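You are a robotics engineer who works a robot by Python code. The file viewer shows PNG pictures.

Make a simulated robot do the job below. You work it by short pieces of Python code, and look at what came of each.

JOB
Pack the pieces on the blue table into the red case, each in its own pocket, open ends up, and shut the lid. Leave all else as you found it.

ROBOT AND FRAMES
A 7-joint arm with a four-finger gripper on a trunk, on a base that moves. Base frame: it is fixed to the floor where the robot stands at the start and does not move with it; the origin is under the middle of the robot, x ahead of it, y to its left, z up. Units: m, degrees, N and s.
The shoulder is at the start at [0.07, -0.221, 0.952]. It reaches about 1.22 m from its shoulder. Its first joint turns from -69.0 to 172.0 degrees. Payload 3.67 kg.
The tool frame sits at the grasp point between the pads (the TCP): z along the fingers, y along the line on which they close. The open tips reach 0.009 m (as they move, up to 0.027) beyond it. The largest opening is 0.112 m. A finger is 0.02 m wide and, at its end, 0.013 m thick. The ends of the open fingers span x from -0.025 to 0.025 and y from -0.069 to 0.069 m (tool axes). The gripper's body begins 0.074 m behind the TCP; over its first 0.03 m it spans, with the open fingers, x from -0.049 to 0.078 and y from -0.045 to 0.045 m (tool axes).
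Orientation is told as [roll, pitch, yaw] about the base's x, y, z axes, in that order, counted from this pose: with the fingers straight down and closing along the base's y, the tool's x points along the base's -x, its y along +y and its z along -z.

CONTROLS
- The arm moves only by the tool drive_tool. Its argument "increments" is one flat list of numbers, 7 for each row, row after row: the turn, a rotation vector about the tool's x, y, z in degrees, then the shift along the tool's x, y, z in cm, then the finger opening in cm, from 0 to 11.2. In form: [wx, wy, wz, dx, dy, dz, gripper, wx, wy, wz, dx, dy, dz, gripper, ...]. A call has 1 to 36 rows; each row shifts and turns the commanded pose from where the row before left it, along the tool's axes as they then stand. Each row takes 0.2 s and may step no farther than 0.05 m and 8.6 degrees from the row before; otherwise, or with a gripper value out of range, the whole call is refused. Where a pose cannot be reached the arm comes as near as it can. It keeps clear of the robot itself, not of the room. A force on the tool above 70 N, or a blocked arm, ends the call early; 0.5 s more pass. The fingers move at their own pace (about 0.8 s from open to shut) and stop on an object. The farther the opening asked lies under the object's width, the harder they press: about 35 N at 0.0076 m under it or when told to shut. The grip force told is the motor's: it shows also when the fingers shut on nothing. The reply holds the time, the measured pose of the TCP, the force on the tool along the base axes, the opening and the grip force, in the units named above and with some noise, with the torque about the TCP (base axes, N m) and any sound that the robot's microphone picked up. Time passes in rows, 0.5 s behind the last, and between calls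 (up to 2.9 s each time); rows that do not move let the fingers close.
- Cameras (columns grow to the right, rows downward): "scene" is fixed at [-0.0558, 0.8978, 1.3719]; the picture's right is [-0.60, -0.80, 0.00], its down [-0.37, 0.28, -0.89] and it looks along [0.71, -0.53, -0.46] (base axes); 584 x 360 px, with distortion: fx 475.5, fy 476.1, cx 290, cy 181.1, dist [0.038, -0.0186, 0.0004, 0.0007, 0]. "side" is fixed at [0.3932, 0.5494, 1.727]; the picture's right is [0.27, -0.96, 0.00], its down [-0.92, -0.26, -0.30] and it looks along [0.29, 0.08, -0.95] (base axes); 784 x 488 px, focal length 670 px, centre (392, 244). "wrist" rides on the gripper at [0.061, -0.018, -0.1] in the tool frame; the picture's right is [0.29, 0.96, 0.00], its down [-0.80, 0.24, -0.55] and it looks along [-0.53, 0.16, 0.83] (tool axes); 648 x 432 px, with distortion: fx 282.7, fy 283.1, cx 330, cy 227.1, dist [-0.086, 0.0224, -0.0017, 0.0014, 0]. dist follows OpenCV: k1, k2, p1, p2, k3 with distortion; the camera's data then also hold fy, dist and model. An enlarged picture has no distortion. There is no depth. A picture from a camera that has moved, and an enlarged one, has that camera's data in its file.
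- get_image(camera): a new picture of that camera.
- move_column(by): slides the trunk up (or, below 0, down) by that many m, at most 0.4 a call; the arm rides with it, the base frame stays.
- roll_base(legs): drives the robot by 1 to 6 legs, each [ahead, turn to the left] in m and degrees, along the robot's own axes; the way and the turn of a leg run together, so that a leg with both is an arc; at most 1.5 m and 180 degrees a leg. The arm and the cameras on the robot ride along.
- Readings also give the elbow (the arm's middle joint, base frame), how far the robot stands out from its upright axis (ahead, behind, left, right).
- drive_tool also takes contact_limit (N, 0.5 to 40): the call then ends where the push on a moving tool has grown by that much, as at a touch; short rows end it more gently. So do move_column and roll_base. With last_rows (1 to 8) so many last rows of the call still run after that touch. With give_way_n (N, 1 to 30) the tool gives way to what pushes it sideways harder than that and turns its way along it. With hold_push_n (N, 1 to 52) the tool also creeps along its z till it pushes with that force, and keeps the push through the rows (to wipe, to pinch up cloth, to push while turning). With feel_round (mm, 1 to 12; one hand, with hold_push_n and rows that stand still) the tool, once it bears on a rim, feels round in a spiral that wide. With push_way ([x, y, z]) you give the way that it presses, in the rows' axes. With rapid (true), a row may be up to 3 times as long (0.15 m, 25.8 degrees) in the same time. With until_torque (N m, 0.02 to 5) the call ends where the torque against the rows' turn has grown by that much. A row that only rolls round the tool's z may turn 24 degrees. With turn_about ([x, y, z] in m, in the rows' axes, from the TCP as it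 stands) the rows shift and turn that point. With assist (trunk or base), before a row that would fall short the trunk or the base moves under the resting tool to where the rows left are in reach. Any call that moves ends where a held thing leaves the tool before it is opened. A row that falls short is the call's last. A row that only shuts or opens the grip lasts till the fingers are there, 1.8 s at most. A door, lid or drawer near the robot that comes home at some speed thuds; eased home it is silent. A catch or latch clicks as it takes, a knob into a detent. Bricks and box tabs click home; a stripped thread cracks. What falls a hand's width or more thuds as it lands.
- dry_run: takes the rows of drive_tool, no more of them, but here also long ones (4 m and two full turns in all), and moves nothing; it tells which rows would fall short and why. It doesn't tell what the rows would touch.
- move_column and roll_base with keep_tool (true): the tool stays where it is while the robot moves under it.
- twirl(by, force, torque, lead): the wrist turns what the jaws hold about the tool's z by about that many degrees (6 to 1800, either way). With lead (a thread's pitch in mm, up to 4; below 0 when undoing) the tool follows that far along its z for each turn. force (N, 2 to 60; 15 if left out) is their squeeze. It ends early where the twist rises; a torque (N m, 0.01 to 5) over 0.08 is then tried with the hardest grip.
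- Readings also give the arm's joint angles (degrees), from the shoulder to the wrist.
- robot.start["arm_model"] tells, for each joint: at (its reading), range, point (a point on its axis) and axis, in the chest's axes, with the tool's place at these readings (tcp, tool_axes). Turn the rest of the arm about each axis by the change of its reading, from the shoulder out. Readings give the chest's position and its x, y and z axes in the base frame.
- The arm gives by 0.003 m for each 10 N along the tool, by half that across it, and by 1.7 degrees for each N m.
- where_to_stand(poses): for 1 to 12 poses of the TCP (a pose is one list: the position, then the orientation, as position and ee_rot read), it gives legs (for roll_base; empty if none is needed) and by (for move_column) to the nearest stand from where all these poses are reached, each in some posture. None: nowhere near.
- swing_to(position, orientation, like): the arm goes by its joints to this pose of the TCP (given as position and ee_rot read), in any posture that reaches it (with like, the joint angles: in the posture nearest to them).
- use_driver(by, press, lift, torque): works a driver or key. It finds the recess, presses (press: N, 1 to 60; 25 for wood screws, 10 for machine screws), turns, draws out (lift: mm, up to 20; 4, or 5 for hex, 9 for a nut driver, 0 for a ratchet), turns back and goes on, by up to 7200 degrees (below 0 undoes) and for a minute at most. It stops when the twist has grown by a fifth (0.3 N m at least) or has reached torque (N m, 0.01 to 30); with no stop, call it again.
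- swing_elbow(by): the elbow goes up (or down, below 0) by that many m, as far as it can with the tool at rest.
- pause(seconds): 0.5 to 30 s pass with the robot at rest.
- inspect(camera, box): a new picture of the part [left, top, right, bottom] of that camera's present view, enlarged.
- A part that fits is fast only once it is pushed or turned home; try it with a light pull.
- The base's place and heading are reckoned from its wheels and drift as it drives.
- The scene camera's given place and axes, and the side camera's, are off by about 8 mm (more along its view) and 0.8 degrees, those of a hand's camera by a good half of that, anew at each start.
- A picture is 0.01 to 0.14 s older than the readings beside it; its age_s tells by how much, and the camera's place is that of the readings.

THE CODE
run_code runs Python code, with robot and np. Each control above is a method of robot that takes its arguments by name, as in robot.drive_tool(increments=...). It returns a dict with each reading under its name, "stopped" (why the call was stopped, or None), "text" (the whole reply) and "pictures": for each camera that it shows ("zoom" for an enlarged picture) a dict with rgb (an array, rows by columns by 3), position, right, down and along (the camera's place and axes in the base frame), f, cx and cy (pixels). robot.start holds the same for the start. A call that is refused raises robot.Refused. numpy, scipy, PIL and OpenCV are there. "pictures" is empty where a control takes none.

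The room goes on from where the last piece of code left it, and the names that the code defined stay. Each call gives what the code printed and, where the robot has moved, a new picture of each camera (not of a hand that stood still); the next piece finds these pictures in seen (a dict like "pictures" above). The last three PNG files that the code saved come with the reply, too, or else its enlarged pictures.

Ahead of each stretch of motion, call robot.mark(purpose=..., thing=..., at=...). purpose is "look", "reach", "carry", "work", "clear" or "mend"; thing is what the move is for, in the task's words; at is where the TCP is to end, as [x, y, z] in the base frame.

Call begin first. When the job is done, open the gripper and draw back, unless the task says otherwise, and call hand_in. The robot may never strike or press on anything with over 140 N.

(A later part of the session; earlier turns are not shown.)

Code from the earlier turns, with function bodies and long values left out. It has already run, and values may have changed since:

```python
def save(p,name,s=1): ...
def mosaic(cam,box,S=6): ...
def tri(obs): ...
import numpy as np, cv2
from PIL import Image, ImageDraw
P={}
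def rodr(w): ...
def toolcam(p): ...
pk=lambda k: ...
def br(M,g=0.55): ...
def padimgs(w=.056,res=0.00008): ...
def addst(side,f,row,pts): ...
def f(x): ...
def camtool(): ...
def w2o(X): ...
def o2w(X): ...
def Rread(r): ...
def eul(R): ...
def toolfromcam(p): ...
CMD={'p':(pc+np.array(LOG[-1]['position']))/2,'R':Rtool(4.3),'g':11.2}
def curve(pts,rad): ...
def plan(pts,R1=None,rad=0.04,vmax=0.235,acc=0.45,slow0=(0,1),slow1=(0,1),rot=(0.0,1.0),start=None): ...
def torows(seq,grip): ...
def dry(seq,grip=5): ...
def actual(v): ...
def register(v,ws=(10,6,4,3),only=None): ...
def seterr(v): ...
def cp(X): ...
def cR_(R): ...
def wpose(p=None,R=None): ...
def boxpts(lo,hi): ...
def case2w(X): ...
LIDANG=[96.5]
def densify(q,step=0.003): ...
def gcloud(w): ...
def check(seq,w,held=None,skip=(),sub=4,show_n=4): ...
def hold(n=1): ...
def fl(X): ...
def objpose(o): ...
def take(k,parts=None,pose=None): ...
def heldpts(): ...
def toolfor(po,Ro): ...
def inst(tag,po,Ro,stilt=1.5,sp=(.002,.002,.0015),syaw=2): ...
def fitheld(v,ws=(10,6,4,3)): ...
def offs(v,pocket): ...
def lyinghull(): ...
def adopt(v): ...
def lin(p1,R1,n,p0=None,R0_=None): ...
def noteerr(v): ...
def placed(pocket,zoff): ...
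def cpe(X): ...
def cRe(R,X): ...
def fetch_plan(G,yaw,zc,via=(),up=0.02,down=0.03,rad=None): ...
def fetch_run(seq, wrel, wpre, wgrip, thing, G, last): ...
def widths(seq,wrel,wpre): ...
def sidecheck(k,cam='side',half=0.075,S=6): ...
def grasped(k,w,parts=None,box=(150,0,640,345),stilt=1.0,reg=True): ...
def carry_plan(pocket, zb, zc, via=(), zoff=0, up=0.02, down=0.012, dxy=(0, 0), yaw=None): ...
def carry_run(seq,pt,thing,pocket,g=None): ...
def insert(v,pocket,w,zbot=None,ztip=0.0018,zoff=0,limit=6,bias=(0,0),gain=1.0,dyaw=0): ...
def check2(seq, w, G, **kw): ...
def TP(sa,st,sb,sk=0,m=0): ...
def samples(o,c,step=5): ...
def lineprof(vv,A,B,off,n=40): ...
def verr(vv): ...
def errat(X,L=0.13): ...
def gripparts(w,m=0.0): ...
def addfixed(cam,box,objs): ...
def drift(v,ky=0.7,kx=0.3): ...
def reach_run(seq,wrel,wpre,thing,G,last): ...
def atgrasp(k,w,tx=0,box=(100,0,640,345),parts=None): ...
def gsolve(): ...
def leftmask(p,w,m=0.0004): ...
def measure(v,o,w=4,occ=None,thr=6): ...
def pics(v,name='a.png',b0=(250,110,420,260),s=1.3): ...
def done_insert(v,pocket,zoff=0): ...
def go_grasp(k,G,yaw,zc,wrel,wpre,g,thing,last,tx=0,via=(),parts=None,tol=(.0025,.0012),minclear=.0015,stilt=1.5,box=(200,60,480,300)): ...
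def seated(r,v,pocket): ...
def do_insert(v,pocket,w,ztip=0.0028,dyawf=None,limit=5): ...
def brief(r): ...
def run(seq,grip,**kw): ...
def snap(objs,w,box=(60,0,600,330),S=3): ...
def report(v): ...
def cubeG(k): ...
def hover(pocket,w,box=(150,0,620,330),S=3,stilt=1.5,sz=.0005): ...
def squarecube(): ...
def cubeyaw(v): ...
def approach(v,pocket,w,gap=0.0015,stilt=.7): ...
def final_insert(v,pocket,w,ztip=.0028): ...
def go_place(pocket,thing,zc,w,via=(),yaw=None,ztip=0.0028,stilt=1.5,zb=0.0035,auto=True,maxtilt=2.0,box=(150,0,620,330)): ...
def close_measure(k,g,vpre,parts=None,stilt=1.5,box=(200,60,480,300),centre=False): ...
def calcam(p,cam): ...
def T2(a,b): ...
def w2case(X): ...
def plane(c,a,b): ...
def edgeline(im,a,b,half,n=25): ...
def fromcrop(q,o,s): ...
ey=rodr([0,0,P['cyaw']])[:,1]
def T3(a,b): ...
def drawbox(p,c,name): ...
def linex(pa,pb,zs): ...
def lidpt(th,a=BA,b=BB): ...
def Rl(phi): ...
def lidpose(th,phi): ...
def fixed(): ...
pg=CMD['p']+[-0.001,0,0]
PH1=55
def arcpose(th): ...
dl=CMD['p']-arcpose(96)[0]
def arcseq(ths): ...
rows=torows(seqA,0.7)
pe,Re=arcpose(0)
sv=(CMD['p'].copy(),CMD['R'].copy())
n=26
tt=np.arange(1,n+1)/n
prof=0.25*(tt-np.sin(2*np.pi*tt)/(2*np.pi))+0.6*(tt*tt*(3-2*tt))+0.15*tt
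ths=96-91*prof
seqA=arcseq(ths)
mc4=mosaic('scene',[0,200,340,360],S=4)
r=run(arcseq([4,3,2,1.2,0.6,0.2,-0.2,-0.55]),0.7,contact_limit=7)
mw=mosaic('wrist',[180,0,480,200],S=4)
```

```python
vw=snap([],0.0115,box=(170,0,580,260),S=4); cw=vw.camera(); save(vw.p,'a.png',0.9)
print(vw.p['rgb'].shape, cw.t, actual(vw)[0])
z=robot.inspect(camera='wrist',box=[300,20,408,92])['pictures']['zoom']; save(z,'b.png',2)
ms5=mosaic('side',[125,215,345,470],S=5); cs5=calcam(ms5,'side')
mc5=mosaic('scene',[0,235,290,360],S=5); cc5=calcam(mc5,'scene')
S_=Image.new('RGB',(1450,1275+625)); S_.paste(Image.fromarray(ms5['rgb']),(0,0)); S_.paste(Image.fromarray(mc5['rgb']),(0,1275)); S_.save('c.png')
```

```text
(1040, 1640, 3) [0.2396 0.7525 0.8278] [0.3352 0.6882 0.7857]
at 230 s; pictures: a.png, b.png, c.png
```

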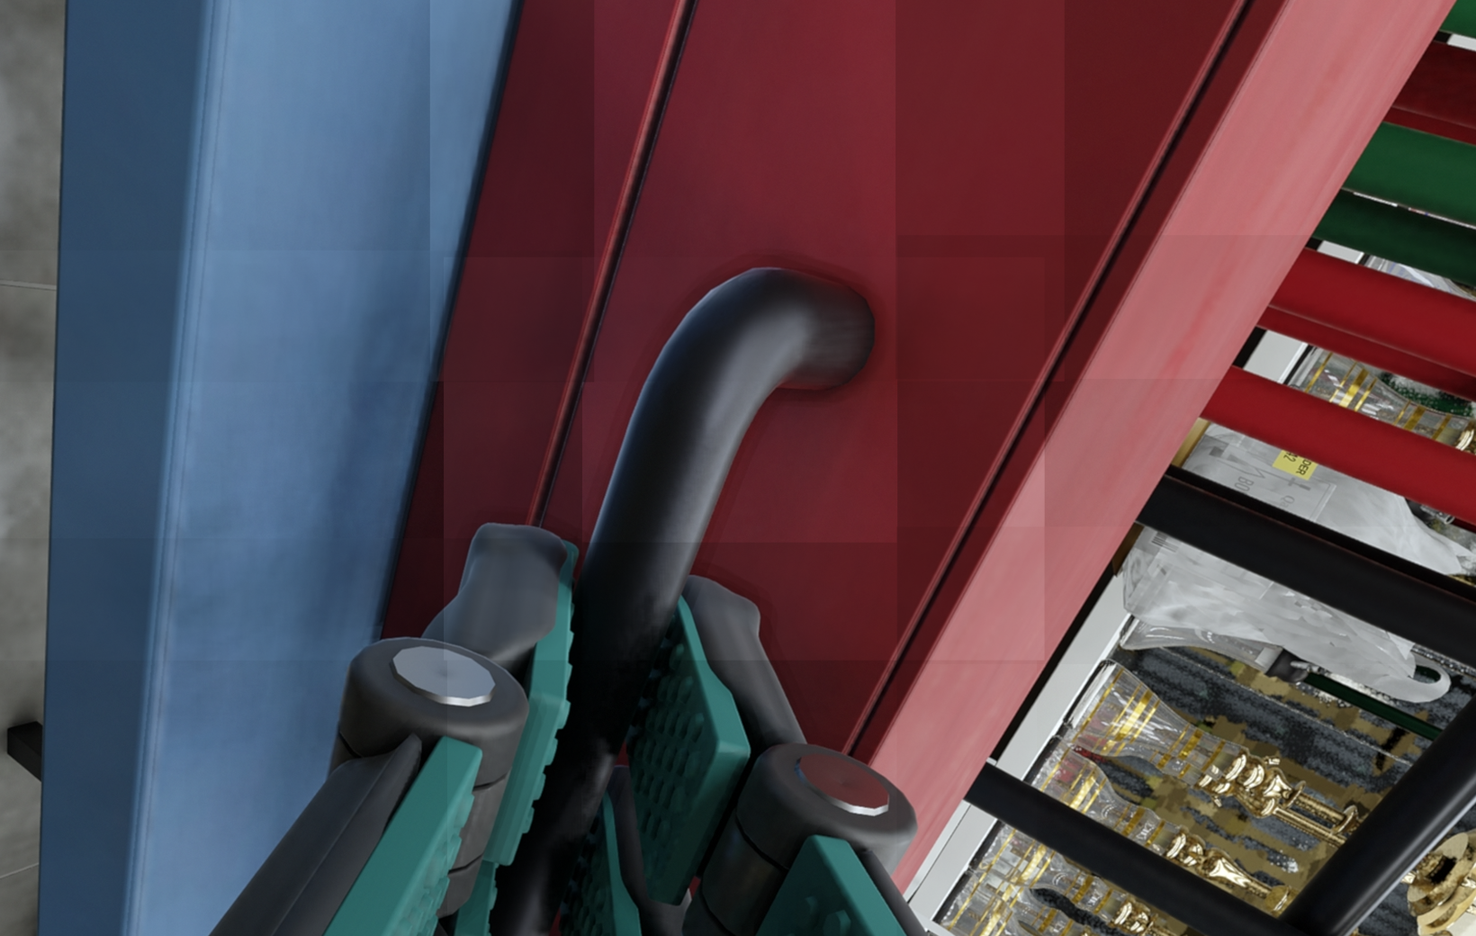

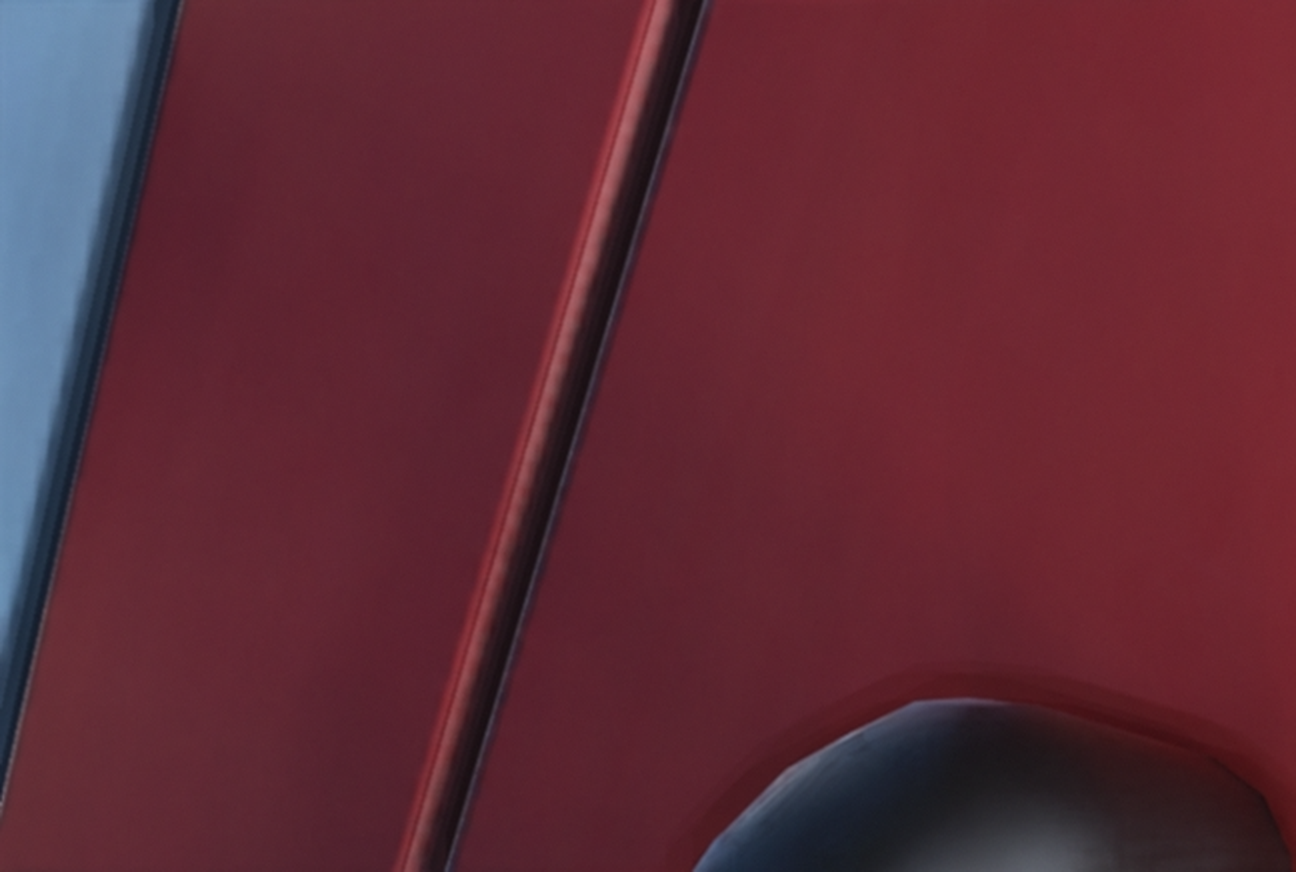

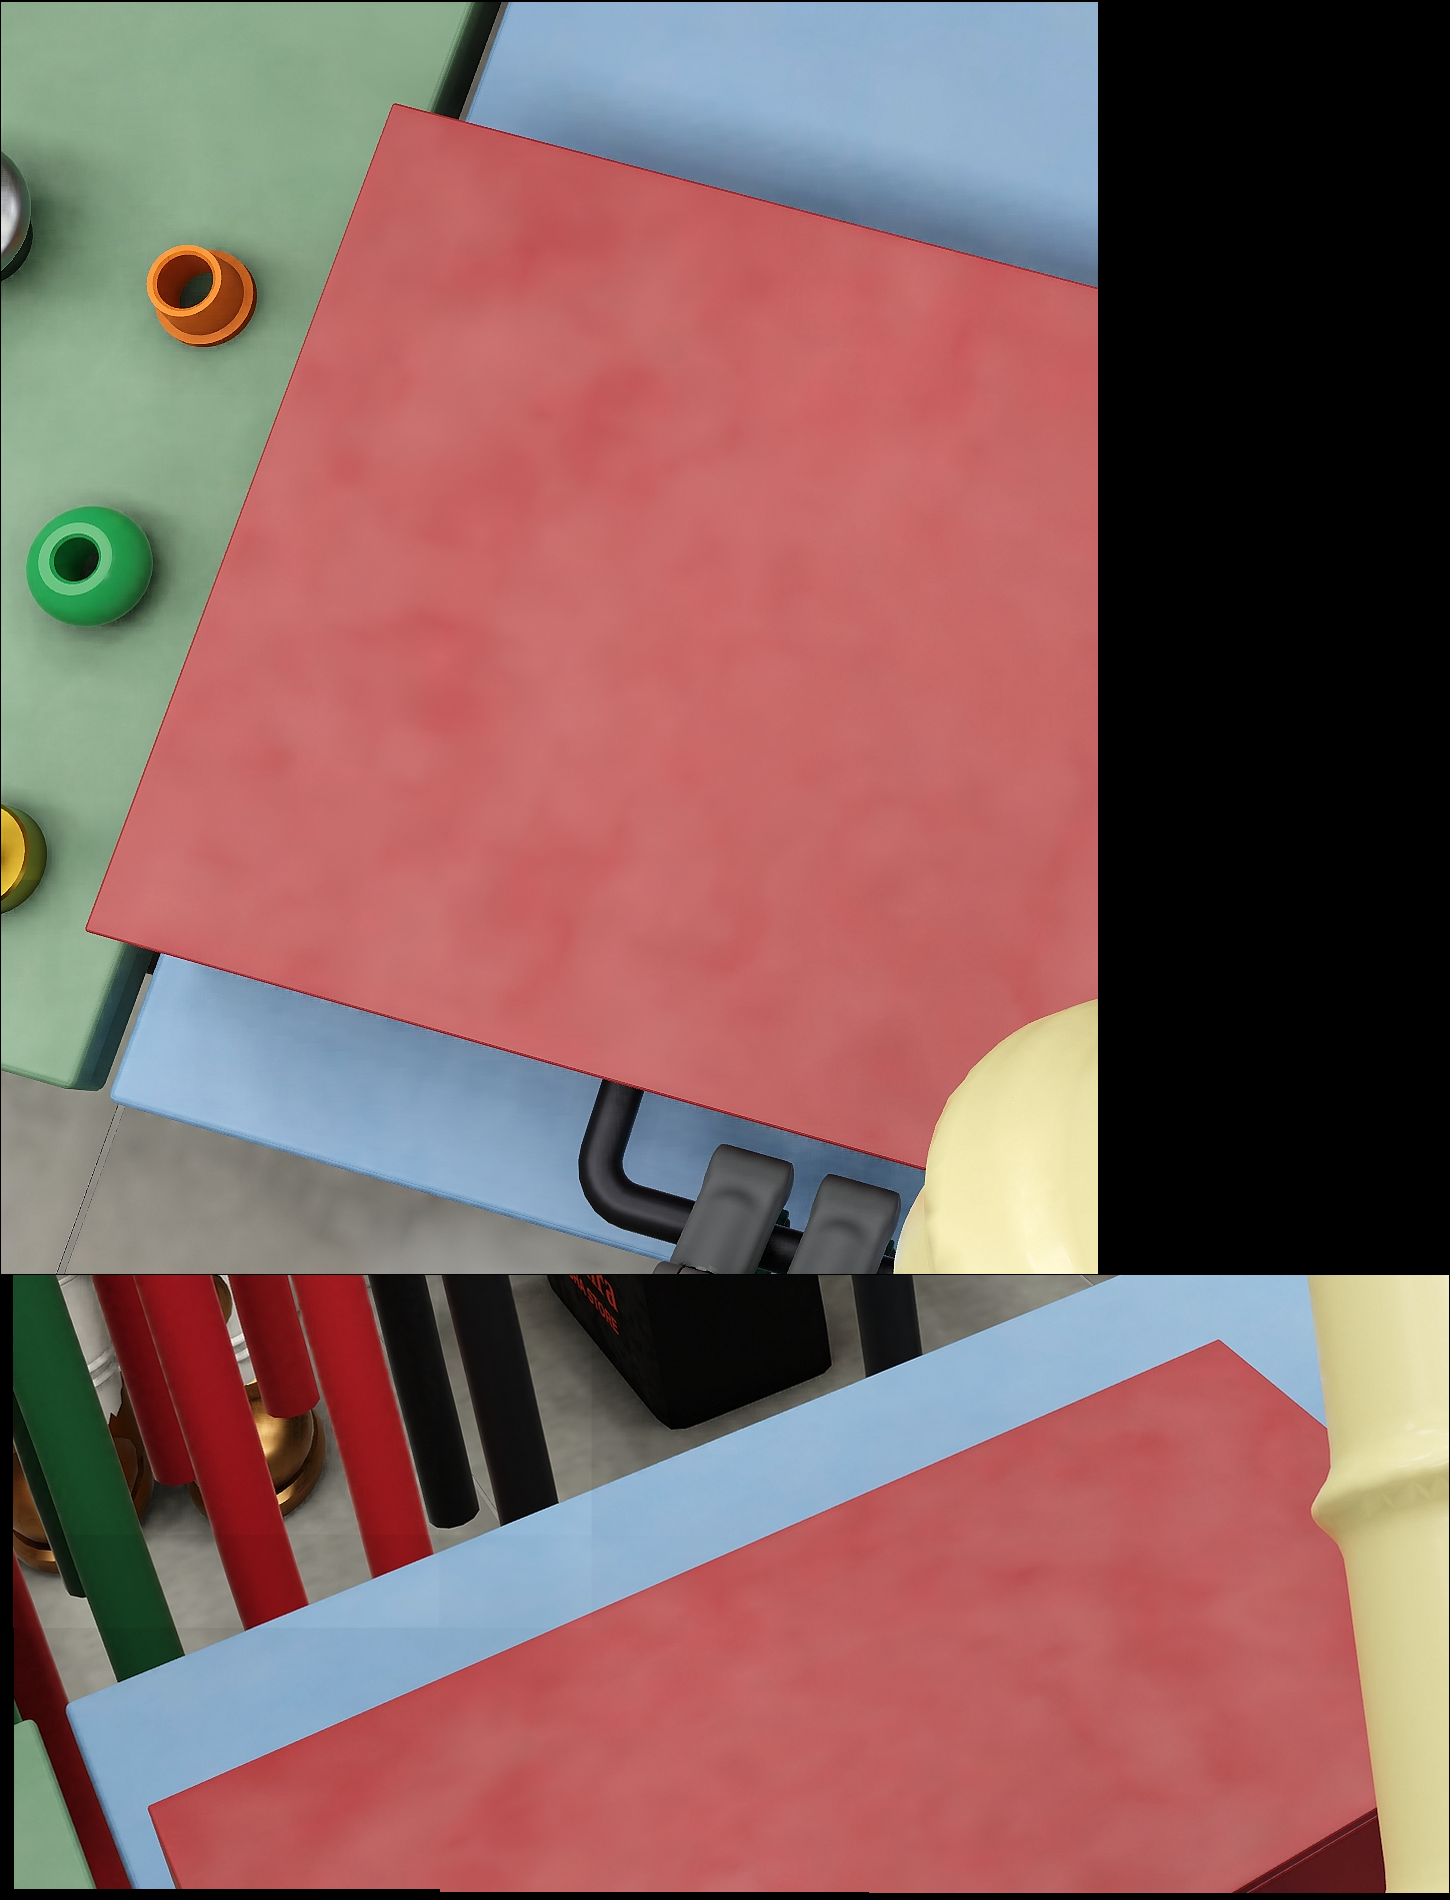

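```python
X,e=tri([(cs5,np.array([394,103.])),(cc5,np.array([148,1807.-1275]))]); print('back-left top',w2case(X),np.array(e)*1000)
# front top edge from both cameras
pa=plane(cs5,(87,931),(925,1170)); pb=plane(cc5,(1232,1890-1275),(1376,1808-1275))
for yc in (.12,.16):
    A=np.array([pa[0],pb[0],ey]); Xf=np.linalg.solve(A,[pa[1],pb[1],ey@case2w([0,yc,0])[0]]); print('front top',w2case(Xf))
pa=plane(cs5,(394,103),(1098,288)); pb=plane(cc5,(148,1807-1275),(1219,1340-1275))
for yc in (.12,.16,.3):
    A=np.array([pa[0],pb[0],ey]); Xb=np.linalg.solve(A,[pa[1],pb[1],ey@case2w([0,yc,0])[0]]); print('back top',w2case(Xb))
ex=rodr([0,0,P['cyaw']])[:,0]; xf=ex@case2w([-.192,0,0])[0]
def onfront(c,uv):
    d=c.ray(np.array(uv,float))[0]; return w2case(c.t+d*(xf-ex@c.t)/(ex@d))[0]
for nm,u in (('case bottom',(502,100)),('seam low',(647,100)),('seam high',(668,100)),('top seam',(1186,100)),('top edge',(1222,100))):
    print(nm,onfront(cw,np.array(u)/0.9)*1000)
print('table',(P['zt']-P['zf'])*1000)
```

```text
back-left top [[0.0477 0.3596 0.065 ]] [0.0384 0.0384]
front top [[-0.1918  0.12    0.0669]]
front top [[-0.1918  0.16    0.0678]]
back top [[0.0478 0.12   0.0648]]
back top [[0.0478 0.16   0.0649]]
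back top [[0.0477 0.3    0.065 ]]
case bottom [-192.      226.6078  -19.7634]
seam low [-192.     231.919    2.326]
seam high [-192.      232.6235    5.256 ]
top seam [-192.      246.2409   61.891 ]
top edge [-192.      246.9798   64.9641]
table -24.128408992473815
at 230 s; pictures: none, as the robot has not moved
```

```python
def fitedge(im,a,b,half=10,n=30,f=lambda p:p.sum(1),sign=0):
    s,pr,nn=edgeline(im,a,b,half,n); y=f(pr); pts=[]
    from scipy.ndimage import gaussian_filter1d
    for k in range(n):
        g=gaussian_filter1d(y[k],3,order=1); g=np.abs(g) if sign==0 else sign*g; i=np.argmax(g[6:-6])+6
        pts.append(np.array(a,float)+(np.array(b,float)-a)*k/(n-1)+nn*s[i])
    pts=np.array(pts); c=pts.mean(0); d=np.linalg.svd(pts-c)[2][0]; res=(pts-c)@[-d[1],d[0]]
    return c-d*50,c+d*50,c,res.std()
def hit(c,uv,pl):
    d=c.ray(np.array(uv,float))[0]; return w2case(c.t+d*(pl[1]-pl[0]@c.t)/(pl[0]@d))[0]
a,b,c,sd=fitedge(mc5['rgb'],(1250,1880-1275),(1370,1811-1275),half=8,sign=-1); 
a2,b2,c2,sd2=fitedge(ms5['rgb'],(400,1020),(915,1167),half=8,f=lambda p:p[:,2]-p[:,0],sign=1)
print('front',hit(cc5,c,plane(cs5,a2,b2))*1000,sd,sd2)
a,b,c,sd=fitedge(mc5['rgb'],(500,1654-1275),(900,1479-1275),half=8,f=lambda p:p[:,2]-p[:,0],sign=-1)
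a2,b2,c2,sd2=fitedge(ms5['rgb'],(500,131),(1080,283),half=8,f=lambda p:p[:,2]-p[:,0],sign=-1)
print('back',hit(cc5,c,plane(cs5,a2,b2))*1000,sd,sd2)
Image.fromarray(mc5['rgb'][480:625,1200:1420]).resize((1320,870),Image.LANCZOS).save('a.png')
```

```text
front [-191.9248   85.0679   66.0887] 0.11921776834963863 0.06887336350267144
back [ 47.7862 179.6379  65.634 ] 0.08314027498739611 0.08454621808199227
at 230 s; pictures: a.png
```

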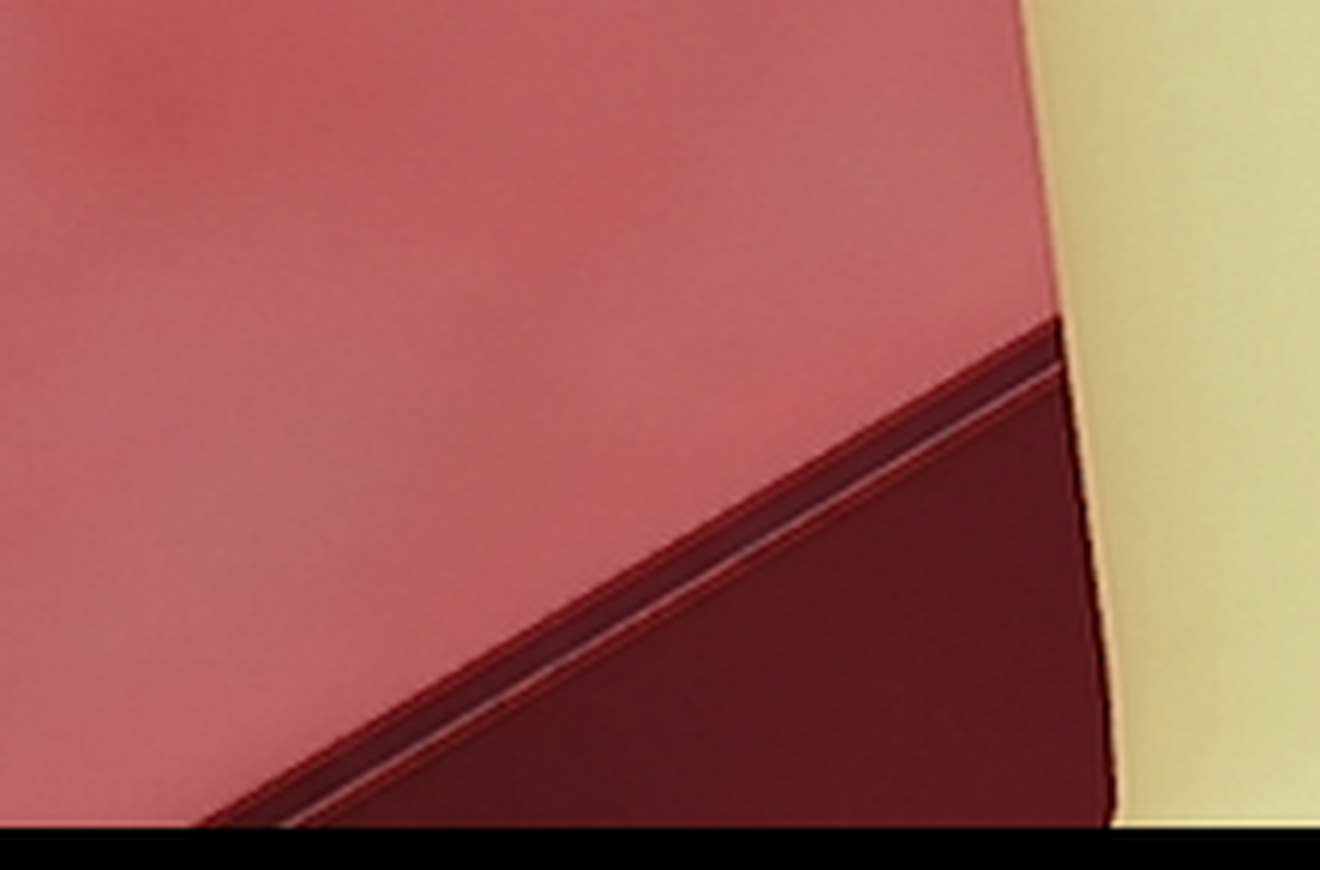

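```python
CMD['p'],CMD['R']=arcpose(0.45); LIDANG[0]=0
p0,R0c=CMD['p'].copy(),CMD['R'].copy(); b=-R0c[:,2]
pend=p0+b*.06+[-.015,0,.10]
seqW=plan([p0+b*.06,pend],cRe(Rl(35),pend),rad=0.03,slow0=(0.02,0.08),rot=(0.35,1.0))
gs=[2.2 if s[2]<0.035 else 8.0 for s in seqW]
check(seqW,[g/100 for g in gs]); d=dry(seqW,gs)
if 'every row' in d['text']:
    robot.mark(purpose='clear',thing='handle of the shut lid',at=fl(pend))
    r=run(hold(1),2.2); r=run(seqW,gs); print(r['text'])
```

```text
clearance mm: [('hand-bar', 3.1, 0), ('hand-lid', 5.0, 0)] rows 7
7 every row is in reach
t 230.3 pos [0.3344, 0.6992, 0.7853] F [0.6, -0.3, 0.3] w 0.0226 gf 0.1 stopped None
t 232.2 pos [0.2715, 0.6991, 0.9211] F [0.1, -0.2, -0.3] w 0.0805 gf 0.1 stopped None
time: 232.2
position: [0.2715, 0.6991, 0.9211]
ee_rot: [35.0, 0.1, -89.1]
contact_force: [0.1, -0.2, -0.3]
moment: [0.05, -0.02, -0.03]
width: 0.0805
gripper_force: 0.1
joint angles: [105.7, -4.7, 73.0, 137.0, 67.4, 95.1, 56.6]
elbow: [0.4773, 0.4088, 1.2953]
joints allow a turn about the tool's z of: [120.0, -210.0]
trunk travel left (down, up): [-0.617, 0.223]
robot x, y, heading: [-0.1011, 0.5144, 4.4]
stands out: [0.664, 0.28, 0.3, 0.3]
chest position: [-0.1008, 0.512, 1.1678]
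chest axes: [[0.9973, 0.0738, -0.0002], [-0.0738, 0.9973, 0.0002], [0.0002, -0.0002, 1.0]]
at 232 s; pictures: scene, wrist, side
```

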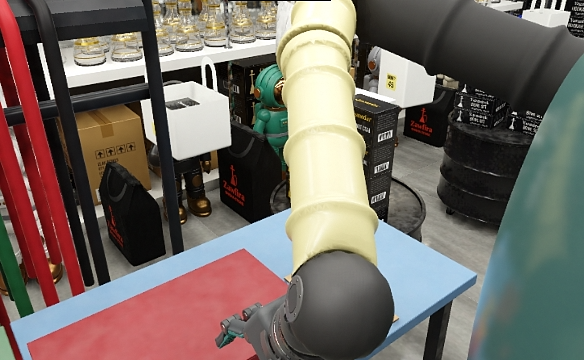

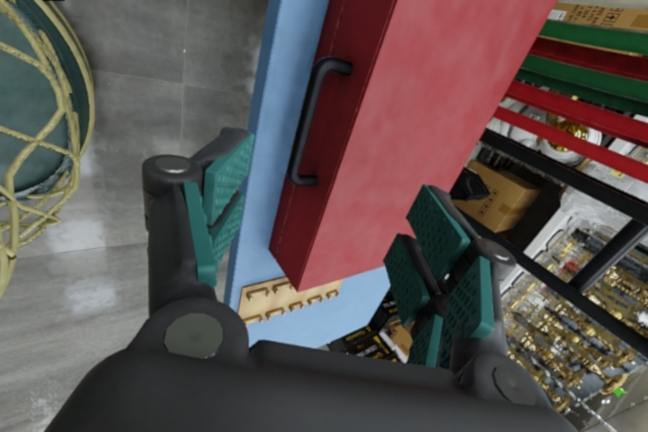

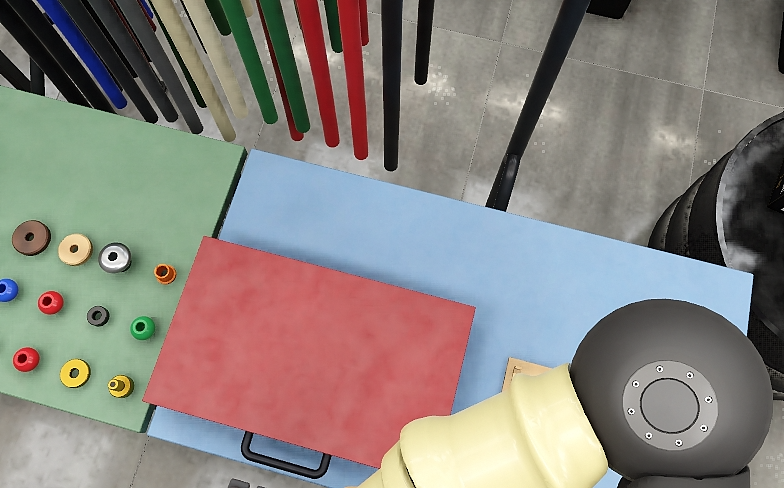

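```python
ms6=mosaic('side',[125,215,345,470],S=5)
for m in (ms5,ms6):
    a2,b2,c2,sd2=fitedge(m['rgb'],(88+20,931-55),(394-100,103+270),half=8,f=lambda p:p[:,1]-p[:,0]); print(c2,sd2)
mw=mosaic('wrist',[220,0,440,320],S=3); save(mw,'a.png')
a=np.asarray(robot.start['pictures']['side']['rgb']); b=np.asarray(robot.get_image(camera='side')['pictures']['side']['rgb'])
Image.fromarray(np.vstack([a,b]).astype(np.uint8)).save('b.png')
```

```text
[198.0299 623.4017] 0.08273389928407122
[198.0221 623.3988] 0.07517716443461078
at 232 s; pictures: a.png, b.png
```

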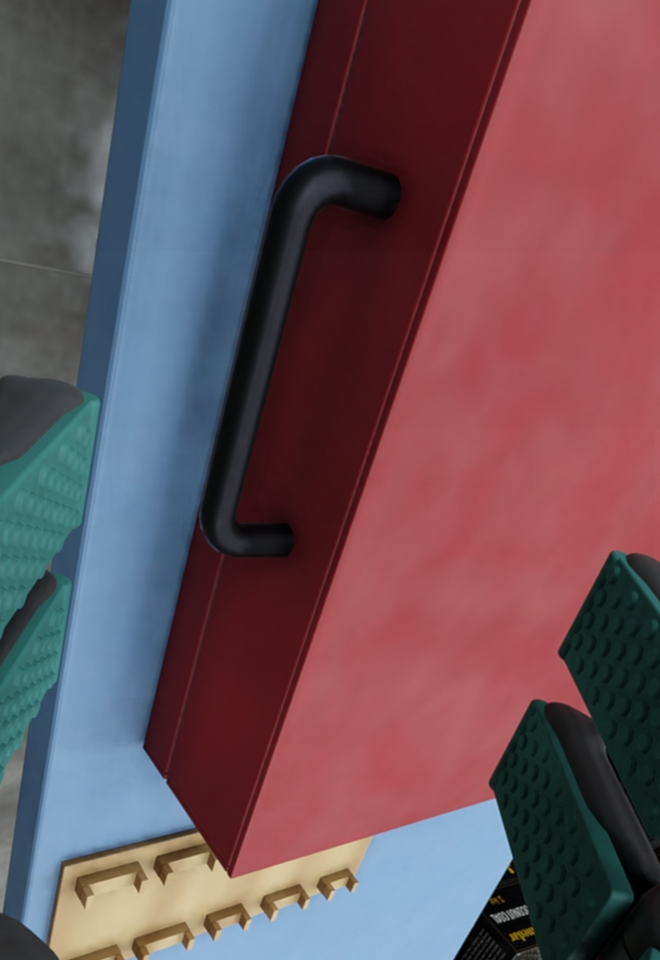

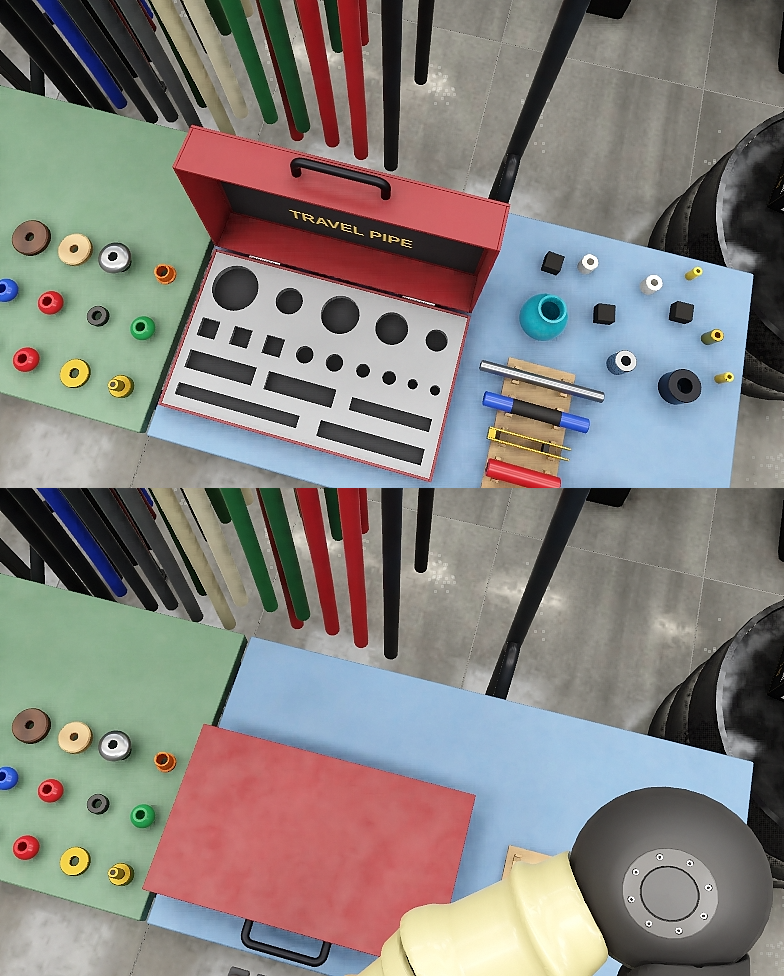

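Request:
hand_in()

```text
Handed in.
```

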